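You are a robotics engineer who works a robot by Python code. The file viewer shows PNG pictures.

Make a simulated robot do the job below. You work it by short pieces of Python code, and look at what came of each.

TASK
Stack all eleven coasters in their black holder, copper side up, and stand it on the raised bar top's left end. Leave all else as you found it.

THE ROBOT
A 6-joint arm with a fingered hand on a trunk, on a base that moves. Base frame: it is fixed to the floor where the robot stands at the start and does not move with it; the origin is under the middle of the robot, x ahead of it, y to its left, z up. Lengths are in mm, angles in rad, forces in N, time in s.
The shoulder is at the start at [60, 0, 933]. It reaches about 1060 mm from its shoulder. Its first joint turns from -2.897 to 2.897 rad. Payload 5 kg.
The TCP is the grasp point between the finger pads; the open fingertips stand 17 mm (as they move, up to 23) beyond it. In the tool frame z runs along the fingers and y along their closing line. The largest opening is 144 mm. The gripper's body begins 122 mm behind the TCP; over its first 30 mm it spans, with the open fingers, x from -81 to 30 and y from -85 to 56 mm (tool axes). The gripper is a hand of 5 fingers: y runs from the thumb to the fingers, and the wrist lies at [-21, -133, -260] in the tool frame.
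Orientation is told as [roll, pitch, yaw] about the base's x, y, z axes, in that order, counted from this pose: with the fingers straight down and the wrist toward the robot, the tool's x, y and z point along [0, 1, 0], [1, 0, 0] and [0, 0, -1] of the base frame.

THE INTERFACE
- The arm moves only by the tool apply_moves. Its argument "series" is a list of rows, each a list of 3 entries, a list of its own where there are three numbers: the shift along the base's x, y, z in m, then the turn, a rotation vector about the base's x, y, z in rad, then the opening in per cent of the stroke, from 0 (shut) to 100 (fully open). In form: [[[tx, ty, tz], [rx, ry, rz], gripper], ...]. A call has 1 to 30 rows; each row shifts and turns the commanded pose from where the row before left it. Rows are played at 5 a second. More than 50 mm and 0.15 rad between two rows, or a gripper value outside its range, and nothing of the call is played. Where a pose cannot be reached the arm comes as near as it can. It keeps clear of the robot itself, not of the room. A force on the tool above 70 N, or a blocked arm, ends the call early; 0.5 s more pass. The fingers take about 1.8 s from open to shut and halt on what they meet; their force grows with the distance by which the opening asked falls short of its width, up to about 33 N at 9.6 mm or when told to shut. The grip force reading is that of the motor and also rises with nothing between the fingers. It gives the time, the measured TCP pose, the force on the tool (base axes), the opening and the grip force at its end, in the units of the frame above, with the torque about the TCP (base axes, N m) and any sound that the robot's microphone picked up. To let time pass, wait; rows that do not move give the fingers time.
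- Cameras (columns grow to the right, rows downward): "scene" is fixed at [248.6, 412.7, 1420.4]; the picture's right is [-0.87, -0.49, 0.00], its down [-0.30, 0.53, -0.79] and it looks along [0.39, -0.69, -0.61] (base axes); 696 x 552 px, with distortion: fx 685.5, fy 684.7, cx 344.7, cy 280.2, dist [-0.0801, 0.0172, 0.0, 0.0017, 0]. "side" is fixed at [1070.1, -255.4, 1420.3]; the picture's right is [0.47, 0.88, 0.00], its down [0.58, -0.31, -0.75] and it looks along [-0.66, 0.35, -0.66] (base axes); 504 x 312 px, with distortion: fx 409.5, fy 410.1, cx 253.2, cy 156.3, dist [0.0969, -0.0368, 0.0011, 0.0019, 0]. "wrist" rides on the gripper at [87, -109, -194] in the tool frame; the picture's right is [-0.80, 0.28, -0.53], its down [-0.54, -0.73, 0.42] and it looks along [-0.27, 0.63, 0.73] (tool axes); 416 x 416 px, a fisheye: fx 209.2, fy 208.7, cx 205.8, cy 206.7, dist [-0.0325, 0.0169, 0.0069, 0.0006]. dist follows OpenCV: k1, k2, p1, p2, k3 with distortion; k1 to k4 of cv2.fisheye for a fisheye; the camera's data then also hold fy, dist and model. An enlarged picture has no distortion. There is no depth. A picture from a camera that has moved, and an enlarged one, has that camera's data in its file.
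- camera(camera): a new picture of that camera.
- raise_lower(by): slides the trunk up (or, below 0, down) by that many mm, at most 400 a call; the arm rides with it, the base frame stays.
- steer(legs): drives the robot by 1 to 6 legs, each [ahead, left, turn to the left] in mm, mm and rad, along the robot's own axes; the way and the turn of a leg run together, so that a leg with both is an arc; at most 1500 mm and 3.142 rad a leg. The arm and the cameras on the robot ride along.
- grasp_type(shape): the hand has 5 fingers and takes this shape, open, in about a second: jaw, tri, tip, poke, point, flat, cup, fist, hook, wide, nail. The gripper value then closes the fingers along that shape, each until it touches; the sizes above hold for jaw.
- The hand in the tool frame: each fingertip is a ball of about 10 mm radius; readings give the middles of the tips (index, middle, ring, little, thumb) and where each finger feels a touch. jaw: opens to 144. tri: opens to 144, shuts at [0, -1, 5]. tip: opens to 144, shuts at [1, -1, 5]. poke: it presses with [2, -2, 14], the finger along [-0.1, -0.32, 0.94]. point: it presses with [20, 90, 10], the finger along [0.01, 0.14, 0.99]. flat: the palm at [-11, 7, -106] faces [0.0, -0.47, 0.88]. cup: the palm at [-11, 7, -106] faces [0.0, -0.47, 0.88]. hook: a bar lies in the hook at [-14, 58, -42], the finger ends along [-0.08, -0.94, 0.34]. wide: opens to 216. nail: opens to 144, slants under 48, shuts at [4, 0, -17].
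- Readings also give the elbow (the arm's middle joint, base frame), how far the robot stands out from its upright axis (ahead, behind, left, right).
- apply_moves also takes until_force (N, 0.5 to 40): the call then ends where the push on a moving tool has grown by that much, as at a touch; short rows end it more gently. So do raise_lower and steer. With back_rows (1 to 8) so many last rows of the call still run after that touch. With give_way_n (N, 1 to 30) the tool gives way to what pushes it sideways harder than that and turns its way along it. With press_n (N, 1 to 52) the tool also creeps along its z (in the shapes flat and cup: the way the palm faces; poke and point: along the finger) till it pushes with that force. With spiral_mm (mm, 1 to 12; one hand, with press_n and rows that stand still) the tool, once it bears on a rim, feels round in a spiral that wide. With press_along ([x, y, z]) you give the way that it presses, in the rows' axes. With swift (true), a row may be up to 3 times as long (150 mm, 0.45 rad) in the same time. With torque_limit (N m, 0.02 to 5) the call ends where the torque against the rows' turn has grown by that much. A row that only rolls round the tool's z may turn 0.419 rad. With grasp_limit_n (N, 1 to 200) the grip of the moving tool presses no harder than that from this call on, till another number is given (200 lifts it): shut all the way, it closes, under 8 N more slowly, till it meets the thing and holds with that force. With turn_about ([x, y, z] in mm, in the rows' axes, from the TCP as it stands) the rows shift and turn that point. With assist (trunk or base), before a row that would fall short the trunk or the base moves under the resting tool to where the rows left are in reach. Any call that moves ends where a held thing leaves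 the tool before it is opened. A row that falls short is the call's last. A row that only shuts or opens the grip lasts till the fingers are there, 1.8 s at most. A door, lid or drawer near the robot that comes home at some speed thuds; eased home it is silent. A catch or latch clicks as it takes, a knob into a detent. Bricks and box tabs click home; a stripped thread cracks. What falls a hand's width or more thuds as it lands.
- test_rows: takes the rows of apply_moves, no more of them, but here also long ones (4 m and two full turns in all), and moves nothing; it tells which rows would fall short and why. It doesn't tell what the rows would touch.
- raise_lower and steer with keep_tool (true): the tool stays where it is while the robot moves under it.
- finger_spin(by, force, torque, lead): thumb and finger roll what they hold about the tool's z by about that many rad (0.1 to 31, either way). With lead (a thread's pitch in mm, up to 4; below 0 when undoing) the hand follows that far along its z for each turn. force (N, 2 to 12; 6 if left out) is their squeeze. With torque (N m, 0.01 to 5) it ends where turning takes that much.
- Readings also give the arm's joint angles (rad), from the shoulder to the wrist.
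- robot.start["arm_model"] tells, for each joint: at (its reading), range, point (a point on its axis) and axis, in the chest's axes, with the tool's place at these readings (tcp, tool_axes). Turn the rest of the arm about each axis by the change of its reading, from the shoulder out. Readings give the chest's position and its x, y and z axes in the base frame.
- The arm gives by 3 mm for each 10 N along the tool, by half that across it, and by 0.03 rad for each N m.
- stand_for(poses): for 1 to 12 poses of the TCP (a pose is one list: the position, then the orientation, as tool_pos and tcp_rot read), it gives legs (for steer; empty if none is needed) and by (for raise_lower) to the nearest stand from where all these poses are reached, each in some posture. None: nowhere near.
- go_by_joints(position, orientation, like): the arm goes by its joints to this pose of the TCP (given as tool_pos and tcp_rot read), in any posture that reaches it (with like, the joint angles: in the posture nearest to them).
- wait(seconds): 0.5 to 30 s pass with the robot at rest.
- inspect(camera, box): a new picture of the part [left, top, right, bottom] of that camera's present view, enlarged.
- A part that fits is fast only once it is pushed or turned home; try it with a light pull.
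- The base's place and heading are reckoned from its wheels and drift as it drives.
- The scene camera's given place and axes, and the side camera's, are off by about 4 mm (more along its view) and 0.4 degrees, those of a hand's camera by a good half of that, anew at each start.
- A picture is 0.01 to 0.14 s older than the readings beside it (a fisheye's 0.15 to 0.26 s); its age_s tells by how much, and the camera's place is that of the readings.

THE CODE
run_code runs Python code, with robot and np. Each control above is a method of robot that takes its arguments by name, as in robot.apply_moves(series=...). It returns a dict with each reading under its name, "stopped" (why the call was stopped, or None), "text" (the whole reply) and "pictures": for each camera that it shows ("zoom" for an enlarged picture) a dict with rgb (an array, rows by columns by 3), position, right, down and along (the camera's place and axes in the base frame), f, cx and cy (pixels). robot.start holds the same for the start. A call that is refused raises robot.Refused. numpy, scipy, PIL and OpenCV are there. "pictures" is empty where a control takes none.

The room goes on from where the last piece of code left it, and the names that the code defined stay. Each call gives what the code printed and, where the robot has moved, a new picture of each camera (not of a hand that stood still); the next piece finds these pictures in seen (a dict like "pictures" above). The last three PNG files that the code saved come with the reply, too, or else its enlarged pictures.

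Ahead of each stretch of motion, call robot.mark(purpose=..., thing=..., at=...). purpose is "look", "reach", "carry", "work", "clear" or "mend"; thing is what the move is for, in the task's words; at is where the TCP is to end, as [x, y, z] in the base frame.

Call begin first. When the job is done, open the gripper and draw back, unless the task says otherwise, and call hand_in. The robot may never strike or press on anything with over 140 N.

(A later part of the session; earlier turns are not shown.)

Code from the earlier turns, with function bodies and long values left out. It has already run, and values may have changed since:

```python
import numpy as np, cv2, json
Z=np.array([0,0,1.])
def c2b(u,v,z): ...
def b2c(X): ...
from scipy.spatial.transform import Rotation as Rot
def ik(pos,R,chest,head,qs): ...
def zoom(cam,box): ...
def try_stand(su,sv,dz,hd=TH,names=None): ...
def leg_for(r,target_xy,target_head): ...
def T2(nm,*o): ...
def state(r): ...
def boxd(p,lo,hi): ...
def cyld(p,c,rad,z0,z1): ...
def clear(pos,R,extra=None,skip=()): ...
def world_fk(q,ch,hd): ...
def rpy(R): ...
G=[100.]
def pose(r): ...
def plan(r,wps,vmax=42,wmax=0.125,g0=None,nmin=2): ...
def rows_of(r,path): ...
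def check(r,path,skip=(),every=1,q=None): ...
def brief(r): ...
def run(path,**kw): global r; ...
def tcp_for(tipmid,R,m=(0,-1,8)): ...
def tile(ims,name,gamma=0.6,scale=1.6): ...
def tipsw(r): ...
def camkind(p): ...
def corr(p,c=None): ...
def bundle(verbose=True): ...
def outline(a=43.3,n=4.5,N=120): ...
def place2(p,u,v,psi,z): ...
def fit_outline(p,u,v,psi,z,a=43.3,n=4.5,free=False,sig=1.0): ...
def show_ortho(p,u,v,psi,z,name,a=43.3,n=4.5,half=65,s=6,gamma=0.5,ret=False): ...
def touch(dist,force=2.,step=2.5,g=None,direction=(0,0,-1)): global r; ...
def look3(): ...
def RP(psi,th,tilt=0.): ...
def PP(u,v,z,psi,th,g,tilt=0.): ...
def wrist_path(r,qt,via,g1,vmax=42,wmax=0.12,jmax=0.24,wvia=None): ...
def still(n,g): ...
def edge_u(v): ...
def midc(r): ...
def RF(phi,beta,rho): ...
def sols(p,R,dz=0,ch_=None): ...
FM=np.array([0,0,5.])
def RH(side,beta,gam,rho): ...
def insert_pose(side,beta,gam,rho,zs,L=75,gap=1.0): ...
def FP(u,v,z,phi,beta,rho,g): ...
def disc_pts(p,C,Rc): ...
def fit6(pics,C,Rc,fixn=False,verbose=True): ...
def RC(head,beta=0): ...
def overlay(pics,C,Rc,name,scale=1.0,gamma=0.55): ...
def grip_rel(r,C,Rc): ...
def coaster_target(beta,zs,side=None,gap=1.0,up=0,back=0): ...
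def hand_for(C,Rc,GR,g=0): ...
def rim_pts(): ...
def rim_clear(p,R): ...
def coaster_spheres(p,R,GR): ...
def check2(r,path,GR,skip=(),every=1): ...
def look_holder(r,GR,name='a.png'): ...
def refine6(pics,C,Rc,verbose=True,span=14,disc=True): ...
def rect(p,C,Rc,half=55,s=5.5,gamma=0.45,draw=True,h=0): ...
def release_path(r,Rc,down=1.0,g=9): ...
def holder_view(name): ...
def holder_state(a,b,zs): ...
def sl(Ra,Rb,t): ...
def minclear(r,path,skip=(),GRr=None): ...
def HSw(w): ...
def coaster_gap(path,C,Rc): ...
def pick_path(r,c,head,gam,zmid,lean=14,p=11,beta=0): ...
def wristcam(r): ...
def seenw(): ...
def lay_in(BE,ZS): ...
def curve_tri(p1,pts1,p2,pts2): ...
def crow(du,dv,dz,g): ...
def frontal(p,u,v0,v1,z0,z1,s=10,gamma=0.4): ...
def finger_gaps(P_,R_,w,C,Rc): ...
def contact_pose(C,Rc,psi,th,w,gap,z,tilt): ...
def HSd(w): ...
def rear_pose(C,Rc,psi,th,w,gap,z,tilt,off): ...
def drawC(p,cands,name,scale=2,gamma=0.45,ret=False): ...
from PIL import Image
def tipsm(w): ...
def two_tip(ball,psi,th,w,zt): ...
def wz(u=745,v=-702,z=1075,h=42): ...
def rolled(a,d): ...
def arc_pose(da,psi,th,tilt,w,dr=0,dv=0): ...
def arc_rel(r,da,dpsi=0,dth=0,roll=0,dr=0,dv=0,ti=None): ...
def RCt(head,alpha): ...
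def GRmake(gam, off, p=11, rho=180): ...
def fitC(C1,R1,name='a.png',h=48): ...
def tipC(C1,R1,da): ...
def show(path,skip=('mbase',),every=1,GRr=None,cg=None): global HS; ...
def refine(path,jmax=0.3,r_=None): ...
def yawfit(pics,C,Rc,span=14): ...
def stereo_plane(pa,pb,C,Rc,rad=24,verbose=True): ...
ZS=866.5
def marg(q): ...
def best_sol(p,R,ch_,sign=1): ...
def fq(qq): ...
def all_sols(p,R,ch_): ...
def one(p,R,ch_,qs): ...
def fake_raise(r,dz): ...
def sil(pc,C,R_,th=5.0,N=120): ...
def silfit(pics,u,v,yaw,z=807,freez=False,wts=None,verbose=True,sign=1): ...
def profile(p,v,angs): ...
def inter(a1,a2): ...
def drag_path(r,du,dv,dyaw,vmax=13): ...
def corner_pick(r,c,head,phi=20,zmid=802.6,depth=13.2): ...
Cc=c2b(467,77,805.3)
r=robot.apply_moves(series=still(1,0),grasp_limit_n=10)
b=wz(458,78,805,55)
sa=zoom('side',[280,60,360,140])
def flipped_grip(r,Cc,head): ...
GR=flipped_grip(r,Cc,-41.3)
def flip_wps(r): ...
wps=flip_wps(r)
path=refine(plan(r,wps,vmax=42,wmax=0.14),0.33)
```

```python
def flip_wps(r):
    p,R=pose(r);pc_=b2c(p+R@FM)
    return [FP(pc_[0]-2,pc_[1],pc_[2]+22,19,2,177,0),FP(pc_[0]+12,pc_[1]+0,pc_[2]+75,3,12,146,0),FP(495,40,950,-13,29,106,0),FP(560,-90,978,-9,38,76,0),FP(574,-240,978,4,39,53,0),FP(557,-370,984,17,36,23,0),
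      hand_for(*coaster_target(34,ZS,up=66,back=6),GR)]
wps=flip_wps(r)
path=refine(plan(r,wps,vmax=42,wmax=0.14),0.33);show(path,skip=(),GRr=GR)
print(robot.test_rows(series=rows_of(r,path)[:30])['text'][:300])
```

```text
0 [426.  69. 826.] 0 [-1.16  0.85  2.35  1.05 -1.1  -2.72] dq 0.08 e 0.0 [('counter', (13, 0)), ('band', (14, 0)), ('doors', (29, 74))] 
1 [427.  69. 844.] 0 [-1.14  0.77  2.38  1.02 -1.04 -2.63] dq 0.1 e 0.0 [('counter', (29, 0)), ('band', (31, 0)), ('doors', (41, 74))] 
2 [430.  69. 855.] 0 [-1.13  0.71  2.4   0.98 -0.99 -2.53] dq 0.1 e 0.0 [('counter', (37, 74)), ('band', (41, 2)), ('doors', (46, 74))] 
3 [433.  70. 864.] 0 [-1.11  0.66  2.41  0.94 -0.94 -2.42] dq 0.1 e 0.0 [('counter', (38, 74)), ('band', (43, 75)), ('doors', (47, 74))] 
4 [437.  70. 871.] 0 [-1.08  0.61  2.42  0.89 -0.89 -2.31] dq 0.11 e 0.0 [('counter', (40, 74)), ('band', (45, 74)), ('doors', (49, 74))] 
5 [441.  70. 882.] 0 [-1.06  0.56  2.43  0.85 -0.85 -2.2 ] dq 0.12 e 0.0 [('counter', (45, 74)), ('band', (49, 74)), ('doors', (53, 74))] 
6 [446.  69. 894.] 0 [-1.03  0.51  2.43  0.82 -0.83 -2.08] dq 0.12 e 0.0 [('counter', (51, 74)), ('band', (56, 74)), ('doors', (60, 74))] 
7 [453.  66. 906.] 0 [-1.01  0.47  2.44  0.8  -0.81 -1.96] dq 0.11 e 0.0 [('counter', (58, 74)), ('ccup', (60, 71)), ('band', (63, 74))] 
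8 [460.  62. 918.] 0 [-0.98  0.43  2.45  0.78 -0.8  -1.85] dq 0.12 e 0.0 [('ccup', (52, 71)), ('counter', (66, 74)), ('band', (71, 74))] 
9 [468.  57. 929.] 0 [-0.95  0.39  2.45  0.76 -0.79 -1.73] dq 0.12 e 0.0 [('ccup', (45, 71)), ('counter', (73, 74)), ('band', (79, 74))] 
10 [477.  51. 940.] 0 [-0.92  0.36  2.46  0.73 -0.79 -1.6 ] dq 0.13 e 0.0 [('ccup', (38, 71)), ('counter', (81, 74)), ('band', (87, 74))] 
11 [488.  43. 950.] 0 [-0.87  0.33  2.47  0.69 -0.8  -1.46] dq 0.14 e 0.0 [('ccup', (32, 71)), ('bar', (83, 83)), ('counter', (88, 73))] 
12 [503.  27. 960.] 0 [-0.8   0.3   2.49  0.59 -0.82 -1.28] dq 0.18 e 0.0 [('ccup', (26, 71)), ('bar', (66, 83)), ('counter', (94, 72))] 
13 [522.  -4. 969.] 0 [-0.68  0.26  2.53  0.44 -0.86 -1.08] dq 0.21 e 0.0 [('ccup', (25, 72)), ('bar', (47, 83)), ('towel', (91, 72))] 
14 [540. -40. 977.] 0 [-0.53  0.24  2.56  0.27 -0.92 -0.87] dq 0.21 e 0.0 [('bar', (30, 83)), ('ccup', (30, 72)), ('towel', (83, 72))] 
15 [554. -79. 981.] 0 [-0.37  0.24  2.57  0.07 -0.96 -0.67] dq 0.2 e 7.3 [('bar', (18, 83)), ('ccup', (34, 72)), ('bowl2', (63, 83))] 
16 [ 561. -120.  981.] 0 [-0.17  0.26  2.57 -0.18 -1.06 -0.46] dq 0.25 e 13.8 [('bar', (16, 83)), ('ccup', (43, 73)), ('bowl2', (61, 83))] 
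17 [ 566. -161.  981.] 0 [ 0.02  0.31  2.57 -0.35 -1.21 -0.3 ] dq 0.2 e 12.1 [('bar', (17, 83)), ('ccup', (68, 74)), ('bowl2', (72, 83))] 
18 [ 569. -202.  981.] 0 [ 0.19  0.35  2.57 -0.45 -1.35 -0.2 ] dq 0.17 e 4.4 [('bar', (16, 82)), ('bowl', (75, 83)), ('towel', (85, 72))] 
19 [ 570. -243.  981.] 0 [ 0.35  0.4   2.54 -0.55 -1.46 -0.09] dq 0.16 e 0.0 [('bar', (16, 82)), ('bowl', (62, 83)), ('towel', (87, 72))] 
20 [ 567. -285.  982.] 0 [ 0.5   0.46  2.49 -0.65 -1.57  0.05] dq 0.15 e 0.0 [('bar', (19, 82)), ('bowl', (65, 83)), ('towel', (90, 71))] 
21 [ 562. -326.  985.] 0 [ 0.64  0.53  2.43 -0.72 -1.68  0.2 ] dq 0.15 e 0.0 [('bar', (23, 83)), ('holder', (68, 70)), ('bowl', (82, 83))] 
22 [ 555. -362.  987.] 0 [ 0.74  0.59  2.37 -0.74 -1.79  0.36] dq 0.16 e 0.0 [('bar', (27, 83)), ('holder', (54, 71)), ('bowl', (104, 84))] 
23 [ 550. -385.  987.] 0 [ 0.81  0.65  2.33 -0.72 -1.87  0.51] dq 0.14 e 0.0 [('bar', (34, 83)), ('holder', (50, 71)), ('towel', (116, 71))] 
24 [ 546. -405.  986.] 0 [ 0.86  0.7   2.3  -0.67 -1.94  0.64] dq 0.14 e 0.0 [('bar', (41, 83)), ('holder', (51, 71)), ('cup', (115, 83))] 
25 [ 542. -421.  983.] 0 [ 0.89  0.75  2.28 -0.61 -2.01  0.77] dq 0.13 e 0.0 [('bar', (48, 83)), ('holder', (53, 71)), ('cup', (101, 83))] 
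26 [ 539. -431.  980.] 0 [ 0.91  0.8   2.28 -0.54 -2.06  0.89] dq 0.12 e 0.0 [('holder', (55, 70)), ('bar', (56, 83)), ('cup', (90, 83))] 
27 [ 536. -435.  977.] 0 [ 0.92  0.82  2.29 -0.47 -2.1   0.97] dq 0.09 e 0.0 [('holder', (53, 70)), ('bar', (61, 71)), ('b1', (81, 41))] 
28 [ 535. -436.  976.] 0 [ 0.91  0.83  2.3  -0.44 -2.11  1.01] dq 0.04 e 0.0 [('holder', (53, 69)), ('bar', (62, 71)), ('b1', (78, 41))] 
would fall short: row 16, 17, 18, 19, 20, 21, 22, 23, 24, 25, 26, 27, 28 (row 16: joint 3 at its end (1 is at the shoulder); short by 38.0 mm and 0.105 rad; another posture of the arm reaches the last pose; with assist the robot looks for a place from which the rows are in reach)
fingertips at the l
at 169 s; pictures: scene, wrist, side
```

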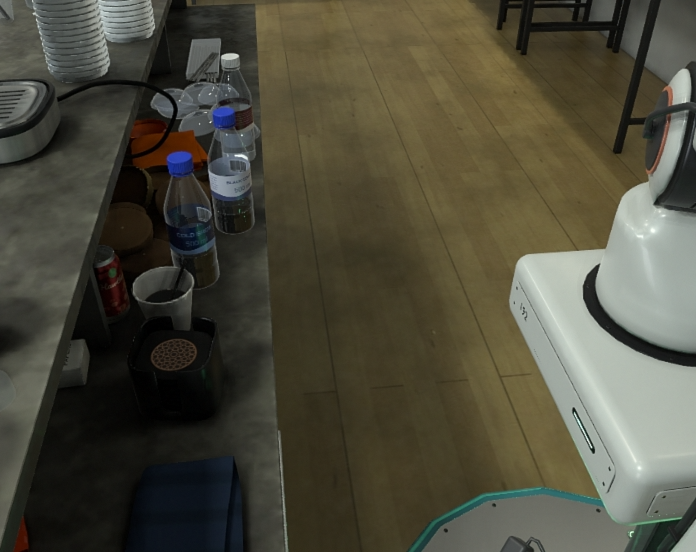

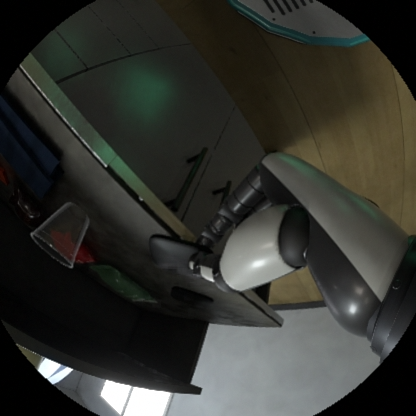

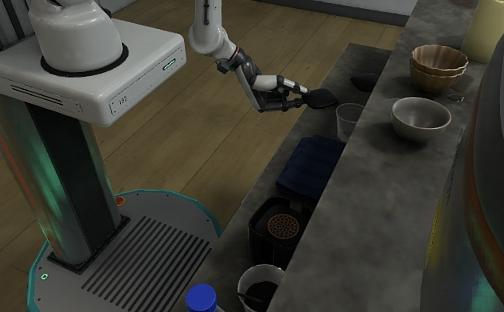

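```python
def flip_wps(r,A=None):
    p,R=pose(r);pc_=b2c(p+R@FM)
    A=A or [(475,95,880,14,8,157),(545,70,945,22,24,122),(566,-40,972,30,34,92),(566,-200,975,30,37,62),(555,-350,982,25,36,27)]
    return [FP(pc_[0]+1,pc_[1]+2,pc_[2]+24,19,1,177,0)]+[FP(*a_,0) for a_ in A]+[hand_for(*coaster_target(34,ZS,up=66,back=6),GR)]
wps=flip_wps(r)
path=refine(plan(r,wps,vmax=42,wmax=0.14),0.33);show(path,skip=(),GRr=GR)
print(robot.test_rows(series=rows_of(r,path)[:30])['text'][:300])
```

```text
0 [429.  71. 826.] 0 [-1.16  0.87  2.34  1.06 -1.12 -2.72] dq 0.06 e 0.0 [('counter', (11, 0)), ('band', (13, 0)), ('doors', (30, 74))] 
1 [439.  80. 852.] 0 [-1.12  0.76  2.36  0.99 -1.02 -2.67] dq 0.11 e 0.0 [('counter', (29, 2)), ('band', (31, 2)), ('doors', (49, 75))] 
2 [455.  90. 867.] 0 [-1.05  0.68  2.36  0.87 -0.91 -2.59] dq 0.12 e 0.0 [('counter', (36, 9)), ('band', (36, 9)), ('doors', (57, 74))] 
3 [472.  94. 882.] 0 [-0.98  0.6   2.37  0.7  -0.81 -2.48] dq 0.17 e 0.0 [('counter', (43, 9)), ('band', (45, 9)), ('doors', (65, 74))] 
4 [488.  92. 899.] 0 [-0.88  0.53  2.38  0.45 -0.71 -2.3 ] dq 0.24 e 0.0 [('counter', (61, 9)), ('band', (65, 9)), ('ccup', (70, 74))] 
5 [505.  88. 914.] 0 [-0.77  0.47  2.38  0.13 -0.63 -2.05] dq 0.32 e 0.0 [('ccup', (64, 75)), ('counter', (73, 74)), ('doors', (82, 74))] 
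6 [512.  85. 921.] 0 [-0.71  0.44  2.37 -0.05 -0.61 -1.89] dq 0.18 e 0.0 [('ccup', (61, 75)), ('counter', (76, 74)), ('doors', (85, 74))] 
7 [520.  82. 927.] 0 [-0.66  0.42  2.36 -0.24 -0.6  -1.71] dq 0.19 e 0.0 [('ccup', (59, 75)), ('counter', (80, 74)), ('bar', (82, 83))] 
8 [527.  78. 933.] 0 [-0.61  0.41  2.35 -0.41 -0.61 -1.53] dq 0.18 e 0.0 [('ccup', (57, 75)), ('bar', (73, 83)), ('counter', (83, 74))] 
9 [534.  75. 940.] 0 [-0.55  0.4   2.34 -0.57 -0.63 -1.36] dq 0.18 e 0.0 [('ccup', (55, 75)), ('bar', (63, 83)), ('counter', (87, 74))] 
10 [543.  64. 950.] 0 [-0.46  0.39  2.31 -0.81 -0.71 -1.05] dq 0.31 e 0.0 [('bar', (48, 83)), ('ccup', (51, 75)), ('counter', (93, 74))] 
11 [551.  42. 960.] 0 [-0.35  0.38  2.29 -0.98 -0.82 -0.79] dq 0.26 e 0.0 [('bar', (36, 83)), ('ccup', (41, 75)), ('counter', (98, 73))] 
12 [558.  10. 968.] 0 [-0.23  0.38  2.28 -1.1  -0.96 -0.58] dq 0.21 e 0.0 [('bar', (25, 83)), ('ccup', (29, 74)), ('counter', (103, 72))] 
13 [562. -27. 974.] 0 [-0.1   0.39  2.27 -1.17 -1.1  -0.41] dq 0.17 e 0.0 [('bar', (19, 83)), ('ccup', (30, 72)), ('towel', (93, 74))] 
14 [562. -66. 976.] 0 [ 0.02  0.41  2.27 -1.18 -1.23 -0.29] dq 0.13 e 0.0 [('bar', (17, 83)), ('ccup', (30, 72)), ('bowl2', (83, 83))] 
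15 [ 562. -106.  976.] 0 [ 0.13  0.44  2.27 -1.18 -1.33 -0.19] dq 0.12 e 0.0 [('bar', (17, 83)), ('ccup', (30, 72)), ('bowl2', (63, 83))] 
16 [ 563. -147.  977.] 0 [ 0.24  0.46  2.27 -1.17 -1.43 -0.1 ] dq 0.11 e 0.0 [('bar', (17, 83)), ('ccup', (45, 72)), ('bowl2', (59, 83))] 
17 [ 563. -187.  978.] 0 [ 0.35  0.5   2.26 -1.15 -1.52 -0.01] dq 0.11 e 0.0 [('bar', (18, 83)), ('bowl2', (70, 83)), ('ccup', (76, 72))] 
18 [ 562. -224.  979.] 0 [ 0.45  0.53  2.25 -1.12 -1.6   0.08] dq 0.1 e 0.0 [('bar', (19, 83)), ('bowl', (82, 83)), ('towel', (85, 72))] 
19 [ 561. -259.  981.] 0 [ 0.54  0.56  2.25 -1.08 -1.67  0.17] dq 0.09 e 0.0 [('bar', (19, 83)), ('bowl', (68, 83)), ('towel', (89, 72))] 
20 [ 558. -291.  982.] 0 [ 0.62  0.59  2.25 -1.03 -1.72  0.25] dq 0.08 e 0.0 [('bar', (21, 83)), ('bowl', (66, 83)), ('towel', (92, 71))] 
21 [ 555. -320.  984.] 0 [ 0.68  0.61  2.25 -0.98 -1.77  0.33] dq 0.08 e 0.0 [('bar', (23, 83)), ('bowl', (76, 83)), ('holder', (83, 70))] 
22 [ 552. -345.  985.] 0 [ 0.74  0.63  2.26 -0.92 -1.81  0.41] dq 0.08 e 0.0 [('bar', (27, 83)), ('holder', (66, 70)), ('bowl', (91, 83))] 
23 [ 550. -366.  985.] 0 [ 0.79  0.66  2.26 -0.86 -1.86  0.5 ] dq 0.09 e 0.0 [('bar', (33, 83)), ('holder', (56, 70)), ('towel', (104, 71))] 
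24 [ 547. -385.  984.] 0 [ 0.83  0.69  2.26 -0.79 -1.9   0.6 ] dq 0.09 e 0.0 [('bar', (38, 83)), ('holder', (50, 71)), ('towel', (112, 71))] 
25 [ 544. -402.  983.] 0 [ 0.86  0.72  2.27 -0.72 -1.95  0.69] dq 0.1 e 0.0 [('bar', (45, 83)), ('holder', (49, 71)), ('b1', (116, 61))] 
26 [ 541. -416.  981.] 0 [ 0.89  0.76  2.27 -0.64 -2.    0.79] dq 0.1 e 0.0 [('bar', (51, 83)), ('holder', (51, 71)), ('cup', (102, 83))] 
27 [ 539. -427.  979.] 0 [ 0.91  0.79  2.28 -0.55 -2.05  0.89] dq 0.1 e 0.0 [('holder', (53, 70)), ('bar', (58, 83)), ('cup', (91, 83))] 
28 [ 536. -434.  977.] 0 [ 0.91  0.82  2.29 -0.47 -2.09  0.97] dq 0.08 e 0.0 [('holder', (53, 70)), ('bar', (62, 71)), ('b1', (82, 41))] 
29 [ 535. -436.  976.] 0 [ 0.91  0.83  2.3  -0.44 -2.11  1.01] dq 0.04 e 0.0 [('holder', (53, 69)), ('bar', (62, 71)), ('b1', (78, 41))] 
every row is in reach
fingertips at the last pose, as now bent (base frame): [[693.0, -26.0, 980.0], [662.0, -102.0, 1001.0], [674.0, -123.0, 995.0], [683.0, -139.0, 995.0], [684.0, -34.0, 962.0]]
at 169 s; pictures: scene, wrist, side
```

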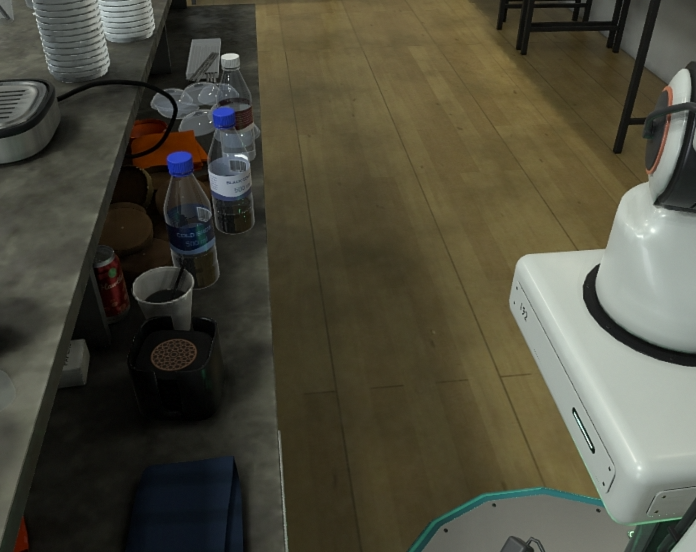

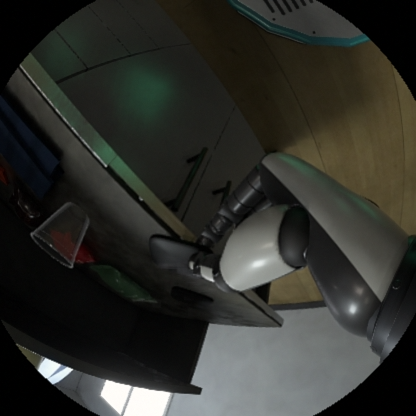

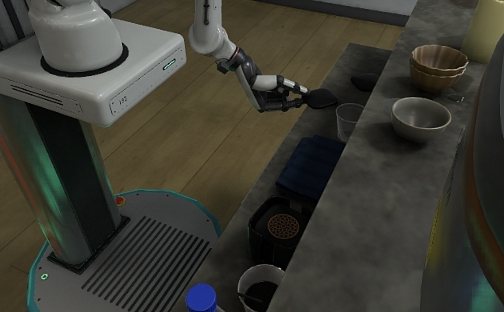

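```python
def flip_wps(r,A=None):
    p,R=pose(r);pc_=b2c(p+R@FM)
    A=A or [(465,90,885,15,8,158),(527,65,955,22,24,123),(546,-40,987,30,35,92),(548,-200,988,30,38,62),(546,-350,987,25,37,27)]
    return [FP(pc_[0]-2,pc_[1]+1,pc_[2]+26,19,1,177,0)]+[FP(*a_,0) for a_ in A]+[hand_for(*coaster_target(34,ZS,up=66,back=6),GR)]
wps=flip_wps(r)
path=refine(plan(r,wps,vmax=42,wmax=0.14),0.33);print(len(path));show(path,skip=(),GRr=GR,every=3)
tr=robot.test_rows(series=rows_of(r,path)[:30])['text'];print(tr[:200])
if tr.startswith('every row'):
    robot.mark(purpose='carry',thing='coaster, turned copper side up',at=hand_for(*coaster_target(38,ZS),GR)[0].tolist())
    run(path,grasp_limit_n=16)
    pics,C_,Rc_=look_holder(r,GR)
    C2,R2=fit6(pics,C_,Rc_)
    print('expected',b2c(C_).round(1))
    Image.fromarray(np.hstack([rect(p_,C2,R2,half=55,s=4.4) for p_ in pics[:2]])).save('a.png')
    tile(pics[:2],'b.png',0.45,1.2)
```

```text
30
0 [426.  70. 826.] 0 [-1.16  0.87  2.34  1.07 -1.12 -2.72] dq 0.06 e 0.0 [('counter', (13, 0)), ('band', (14, 0)), ('doors', (31, 74))] 
3 [463.  89. 890.] 0 [-0.98  0.57  2.4   0.68 -0.8  -2.48] dq 0.18 e 0.0 [('counter', (54, 9)), ('band', (56, 9)), ('doors', (72, 74))] 
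6 [499.  79. 930.] 0 [-0.72  0.39  2.41 -0.08 -0.59 -1.87] dq 0.18 e 0.0 [('ccup', (62, 74)), ('counter', (86, 74)), ('bar', (95, 84))] 
9 [518.  68. 950.] 0 [-0.56  0.34  2.39 -0.6  -0.62 -1.33] dq 0.18 e 0.0 [('ccup', (58, 74)), ('bar', (69, 84)), ('counter', (98, 74))] 
12 [538.   7. 983.] 0 [-0.23  0.3   2.34 -1.13 -0.94 -0.54] dq 0.22 e 0.0 [('bar', (37, 83)), ('ccup', (44, 73)), ('counter', (117, 72))] 
15 [ 544. -105.  991.] 0 [ 0.13  0.36  2.33 -1.2  -1.32 -0.15] dq 0.12 e 0.0 [('bar', (24, 83)), ('ccup', (44, 72)), ('bowl2', (72, 83))] 
18 [ 545. -224.  991.] 0 [ 0.47  0.47  2.3  -1.15 -1.59  0.1 ] dq 0.1 e 0.0 [('bar', (21, 83)), ('bowl', (90, 83)), ('towel', (97, 72))] 
21 [ 543. -320.  990.] 0 [ 0.7   0.57  2.29 -1.01 -1.76  0.34] dq 0.08 e 0.0 [('bar', (27, 83)), ('bowl', (82, 83)), ('holder', (86, 70))] 
24 [ 541. -385.  988.] 0 [ 0.84  0.66  2.28 -0.81 -1.88  0.6 ] dq 0.09 e 0.0 [('bar', (40, 83)), ('holder', (53, 71)), ('towel', (115, 71))] 
27 [ 537. -427.  980.] 0 [ 0.91  0.79  2.29 -0.56 -2.04  0.89] dq 0.1 e 0.0 [('holder', (53, 70)), ('bar', (59, 83)), ('cup', (91, 83))] 
29 [ 535. -436.  976.] 0 [ 0.91  0.83  2.3  -0.44 -2.11  1.01] dq 0.04 e 0.0 [('holder', (53, 69)), ('bar', (62, 71)), ('b1', (78, 41))] 
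every row is in reach
fingertips at the last pose, as now bent (base frame): [[694.0, -26.0, 980.0], [662.0, -102.0, 1000.0], [674.0, -123.0, 995.0], [683.0, -140.0, 995.0], [684.0, -34.0, 962.0]]
t 175.9 stop None tcp [ 535.6 -435.1  974.5] F [-0.2  0.2 -0.3] w 2.6 grip 15.6 q [0.911, 0.836, 0.0, 2.304, -0.433, -2.121, 1.0]
 tips(tool) [2.2, 10.4, 5.8] [-0.2, -12.1, 4.0] index [ 545.1 -431.8  981.2] thumb [ 532.5 -432.8  962.4]
 > touch: [[1.1, 3.5, 4.1], -, -, -, [0.3, -3.9, 3.7]]
fit [ 565.8 -413.1  957.1] heading -10.8 nose down 32.9 left up -5.5 n 180 med res 0.29
expected [ 567.  -415.5  960.1]
at 176 s; pictures: scene, wrist, side, a.png, b.png
```

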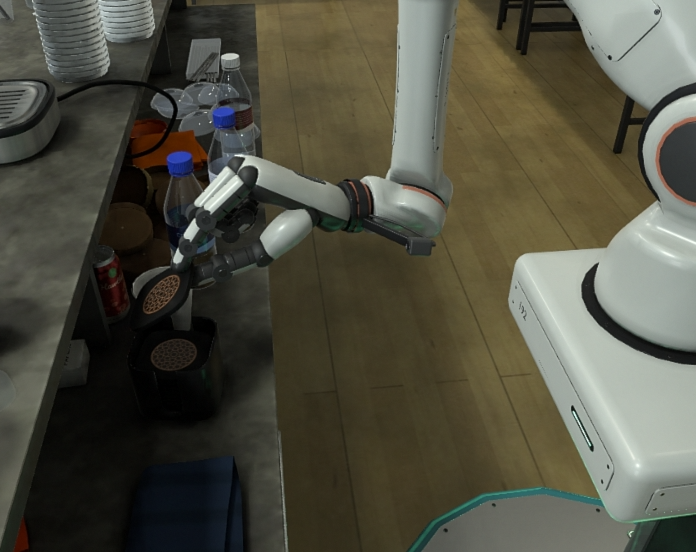

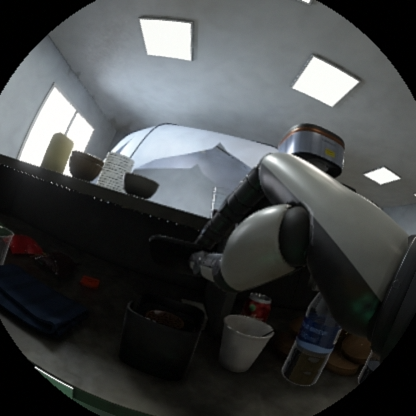

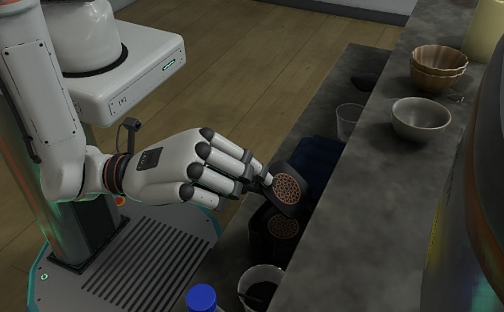

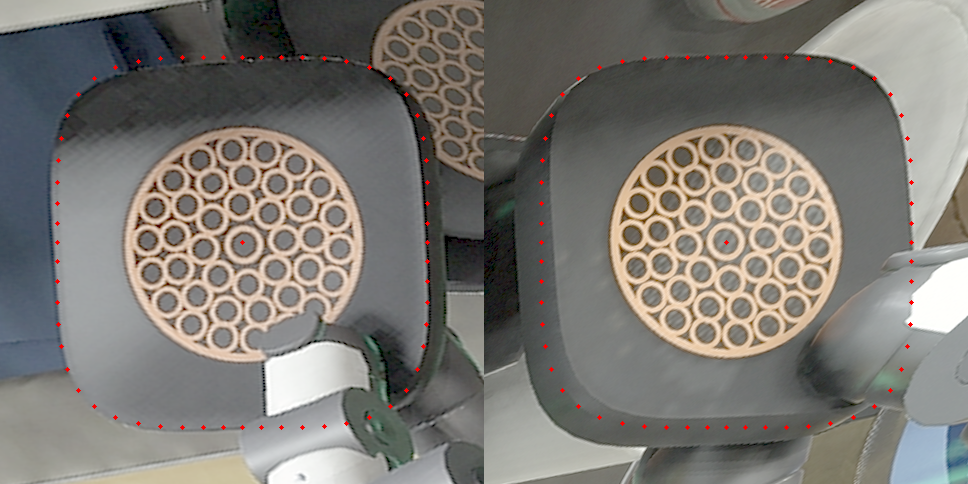

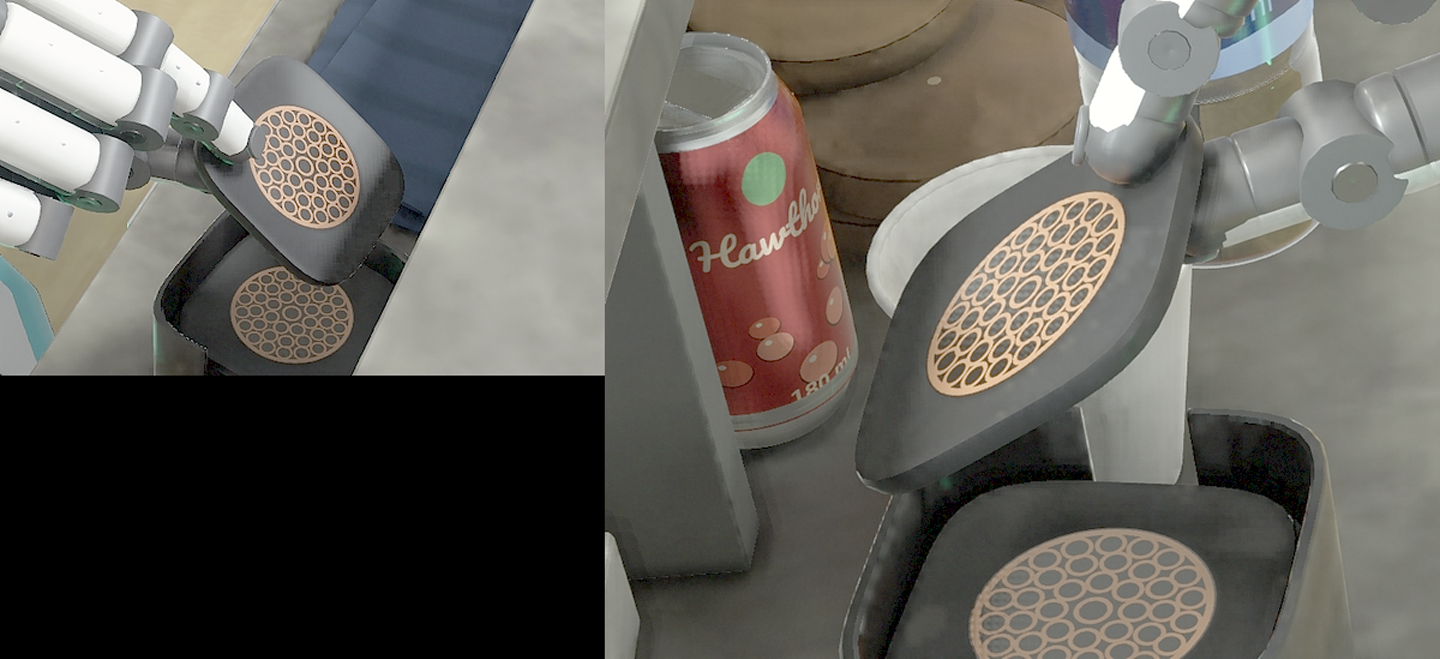

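```python
C3,R3=stereo_plane(pics[0],pics[1],C2,R2)
R3=R3@Rot.from_euler('z',np.radians(2.3)).as_matrix()
Image.fromarray(np.hstack([rect(p_,C3,R3,half=55,s=5.5) for p_ in pics[:2]])).save('a.png')
GR=grip_rel(r,C3,R3);ch,hd,q=state(r)
for be in(26,29,32,35,38):
    P_,R_,_=hand_for(*coaster_target(be,ZS),GR);qq,e=ik(P_,R_,ch,hd,q)
    HS=HSd(4);a_=rim_clear(P_,R_);HS=HSd(13);b_=rim_clear(P_-Z,R_);HS=HSd(4)
    print(be,a_,b_,qq[[0,1,3,4,5,6]].round(2),round(e,1),clear(P_,R_,coaster_spheres(P_,R_,GR),('holder',)))
```

```text
ncc 0.94 [-0.12  0.33  0.09  0.38] [ 565.8 -413.1  957. ] nose down 33.1 left up -4.9
26 (np.float64(-8.6), 71) (np.float64(-11.3), 71) [ 0.9   1.19  2.09 -0.2  -2.47  1.11] 0.0 [('cup', (43, 76)), ('counter', (69, 63)), ('b1', (75, 41))]
29 (np.float64(-4.2), 71) (np.float64(-7.9), 71) [ 0.9   1.14  2.13 -0.26 -2.37  1.07] 0.0 [('cup', (43, 76)), ('counter', (69, 63)), ('b1', (72, 41))]
32 (np.float64(0.3), 71) (np.float64(-3.5), 71) [ 0.9   1.09  2.16 -0.31 -2.27  1.04] 0.0 [('cup', (43, 76)), ('counter', (69, 63)), ('b1', (69, 15))]
35 (np.float64(4.7), 5) (np.float64(1.0), 71) [ 0.89  1.04  2.2  -0.36 -2.18  1.02] 0.0 [('cup', (44, 76)), ('b1', (66, 15)), ('counter', (69, 63))]
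38 (np.float64(9.0), 5) (np.float64(5.5), 71) [ 0.89  0.98  2.22 -0.4  -2.08  1.01] 0.0 [('cup', (44, 76)), ('b1', (62, 15)), ('counter', (69, 63))]
at 176 s; pictures: a.png
```

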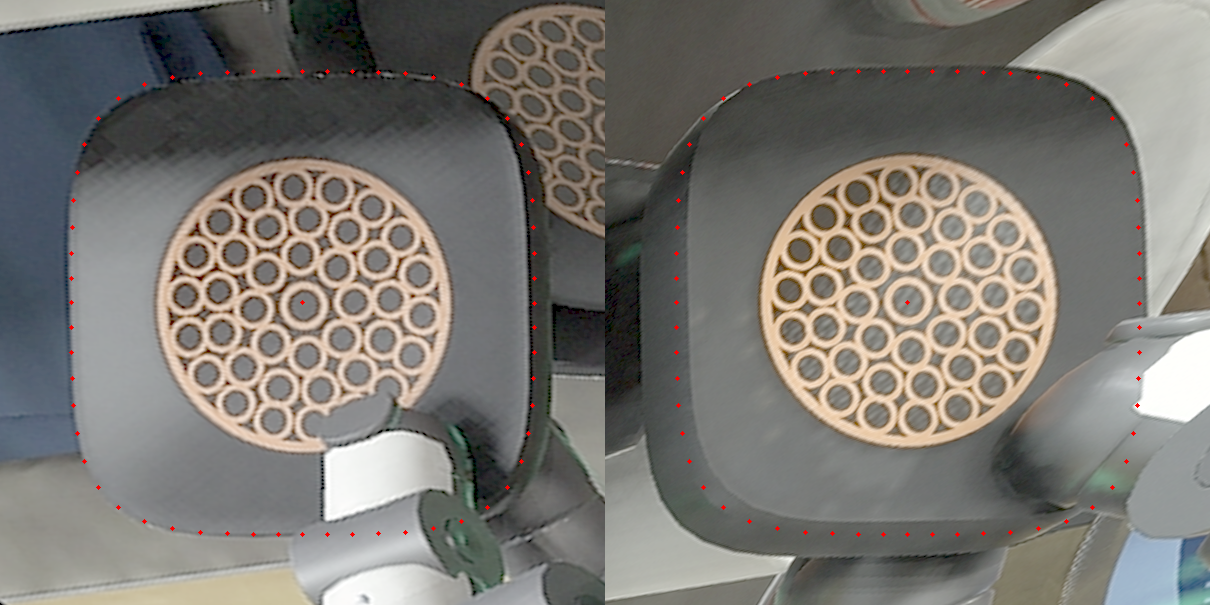

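```python
BE=38
path=plan(r,[hand_for(*coaster_target(BE,ZS,up=25,back=2.0),GR)],vmax=16,wmax=0.06)
run(path)
pics,C_,Rc_=look_holder(r,GR)
C2,R2=fit6(pics[:2],C_,Rc_);C3,R3=stereo_plane(pics[0],pics[1],C2,Rc_)
print('expected',b2c(C_).round(1),'wanted',b2c(coaster_target(BE,ZS,up=25,back=2.0)[0]).round(1))
Image.fromarray(np.hstack([rect(p_,C3,R3,half=55,s=4.4) for p_ in pics[:2]])).save('a.png')
tile(pics,'b.png',0.45,0.9)
```

```text
t 177.7 stop None tcp [ 542.6 -437.8  940.5] F [ 0.8 -0.3 -1. ] w 2.6 grip 15.9 q [0.89, 0.904, 0.0, 2.272, -0.405, -2.066, 1.028]
 tips(tool) [2.2, 10.4, 5.8] [-0.2, -12.1, 4.0] index [ 552.7 -435.2  946.7] thumb [ 538.7 -434.4  928.8]
 > touch: [[1.5, 3.2, 4.8], -, -, -, [0.7, -4.2, 4.2]]
fit [ 572.7 -415.7  923.6] heading -8.6 nose down 37.7 left up -0.7 n 151 med res 0.31
ncc 0.9 [-0.27  0.19  0.09  0.28] [ 572.6 -415.7  923.4] nose down 38.2 left up 0.7
expected [ 572.2 -415.3  922.6] wanted [ 572.5 -416.9  922.5]
at 178 s; pictures: scene, wrist, side, a.png, b.png
```

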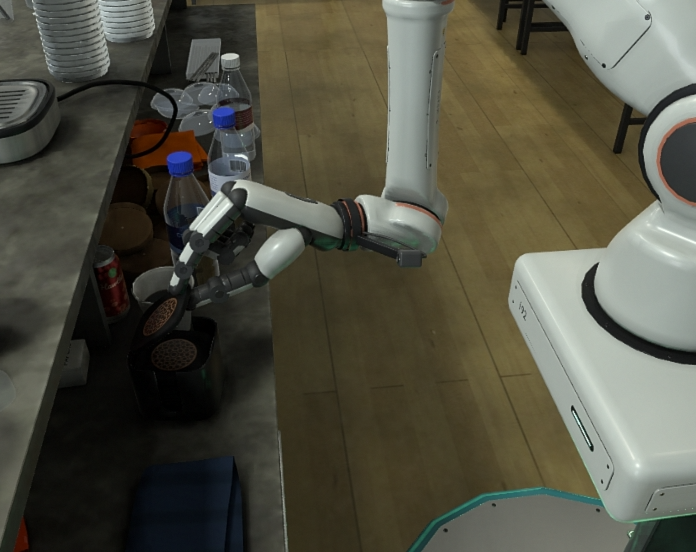

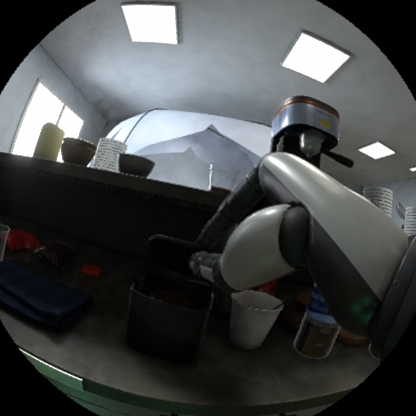

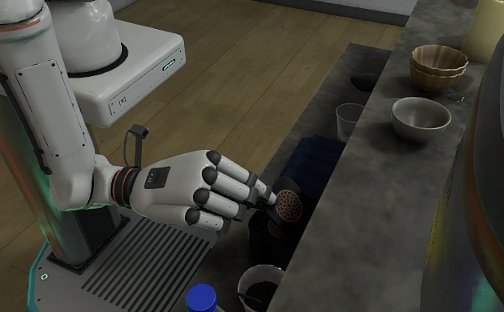

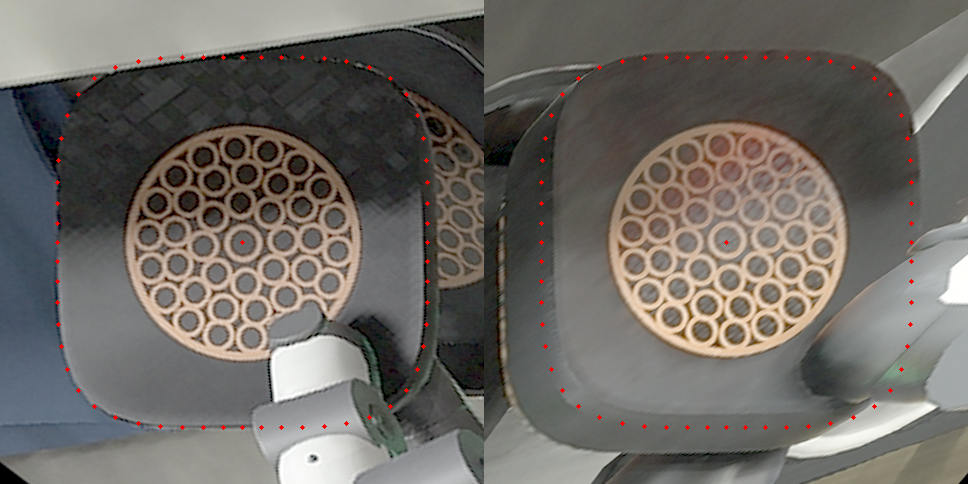

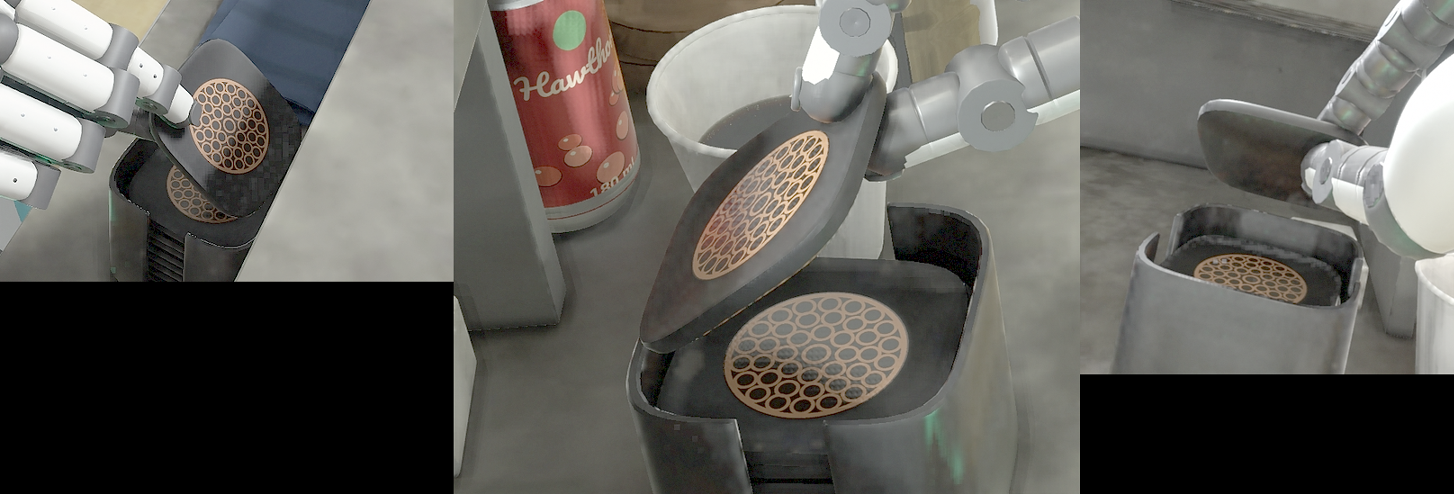

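```python
GR=grip_rel(r,C3,sl(Rc_,R3,0.5))
wps=[hand_for(*coaster_target(BE,ZS,up=6,back=1.5),GR),hand_for(*coaster_target(BE,ZS,up=0,back=0.7),GR)]
run(plan(r,wps,vmax=10))
p,R=pose(r);print('coaster at',b2c(p+R@GR[0]).round(1),'wanted',b2c(coaster_target(BE,ZS)[0]).round(1))
pics,C_,Rc_=look_holder(r,GR);C2,R2=fit6(pics[:2],C_,Rc_);tile(pics,'b.png',0.45,0.9)
```

```text
t 179.0 stop None tcp [ 543.8 -439.4  913.4] F [ 0.2 -0.9 -0.4] w 2.6 grip 15.7 q [0.888, 0.984, 0.0, 2.222, -0.4, -2.082, 1.002]
 tips(tool) [2.2, 10.4, 5.8] [-0.2, -12.1, 4.0] index [ 553.8 -436.7  919.6] thumb [ 539.9 -436.1  901.7]
 > touch: [[0.8, 2.9, 5.0], -, -, -, [1.5, -3.8, 4.1]]
coaster at [ 573.7 -417.4  896. ] wanted [ 574.5 -417.2  897.5]
fit [ 574.3 -416.3  897.3] heading -7.3 nose down 37.5 left up -0.5 n 168 med res 0.25
at 179 s; pictures: scene, wrist, side, b.png
```

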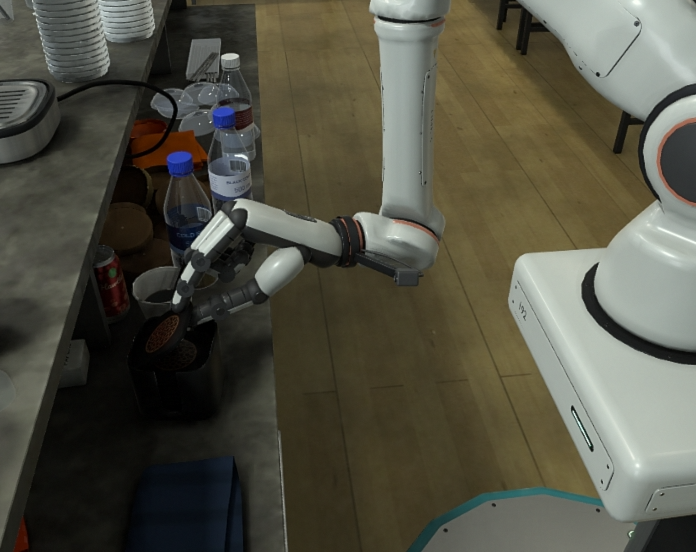

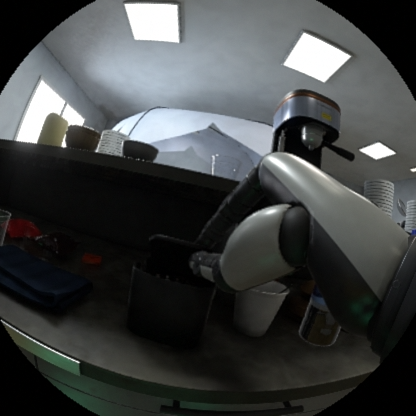

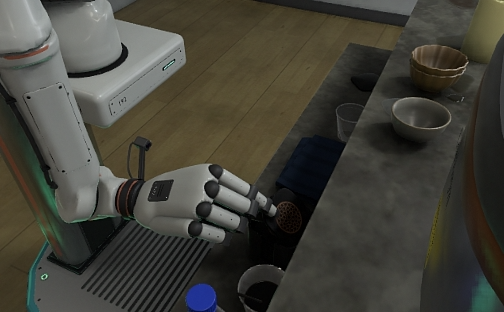

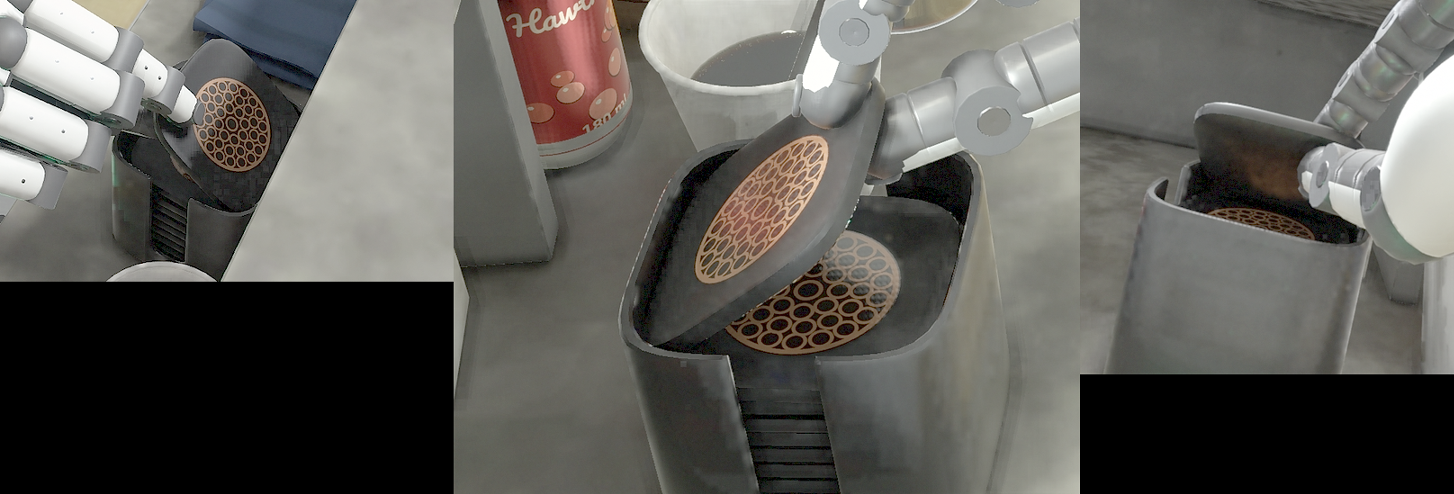

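```python
p,R=pose(r);path=release_path(r,R@GR[1],down=0.5)
robot.mark(purpose='clear',thing='coaster, turned copper side up',at=path[-1][0].tolist())
run(path)
a_,b_=holder_view('a.png');holder_state(a_,b_,873.2)
```

```text
t 181.7 stop None tcp [ 518.  -436.5  934.4] F [-1.   0.7  0.7] w 12.5 grip 0.1 q [0.946, 0.916, 0.0, 2.309, -0.454, -2.087, 0.986]
 tips(tool) [0.8, 16.7, 5.6] [0.0, -16.9, 4.2] index [ 531.9 -436.2  945.3] thumb [ 511.5 -432.2  918.8]
fit [ 565.4 -413.7  873.2] heading -6.3 nose down 0.4 left up -0.1 n 180 med res 0.21
at 182 s; pictures: scene, wrist, side, a.png
```

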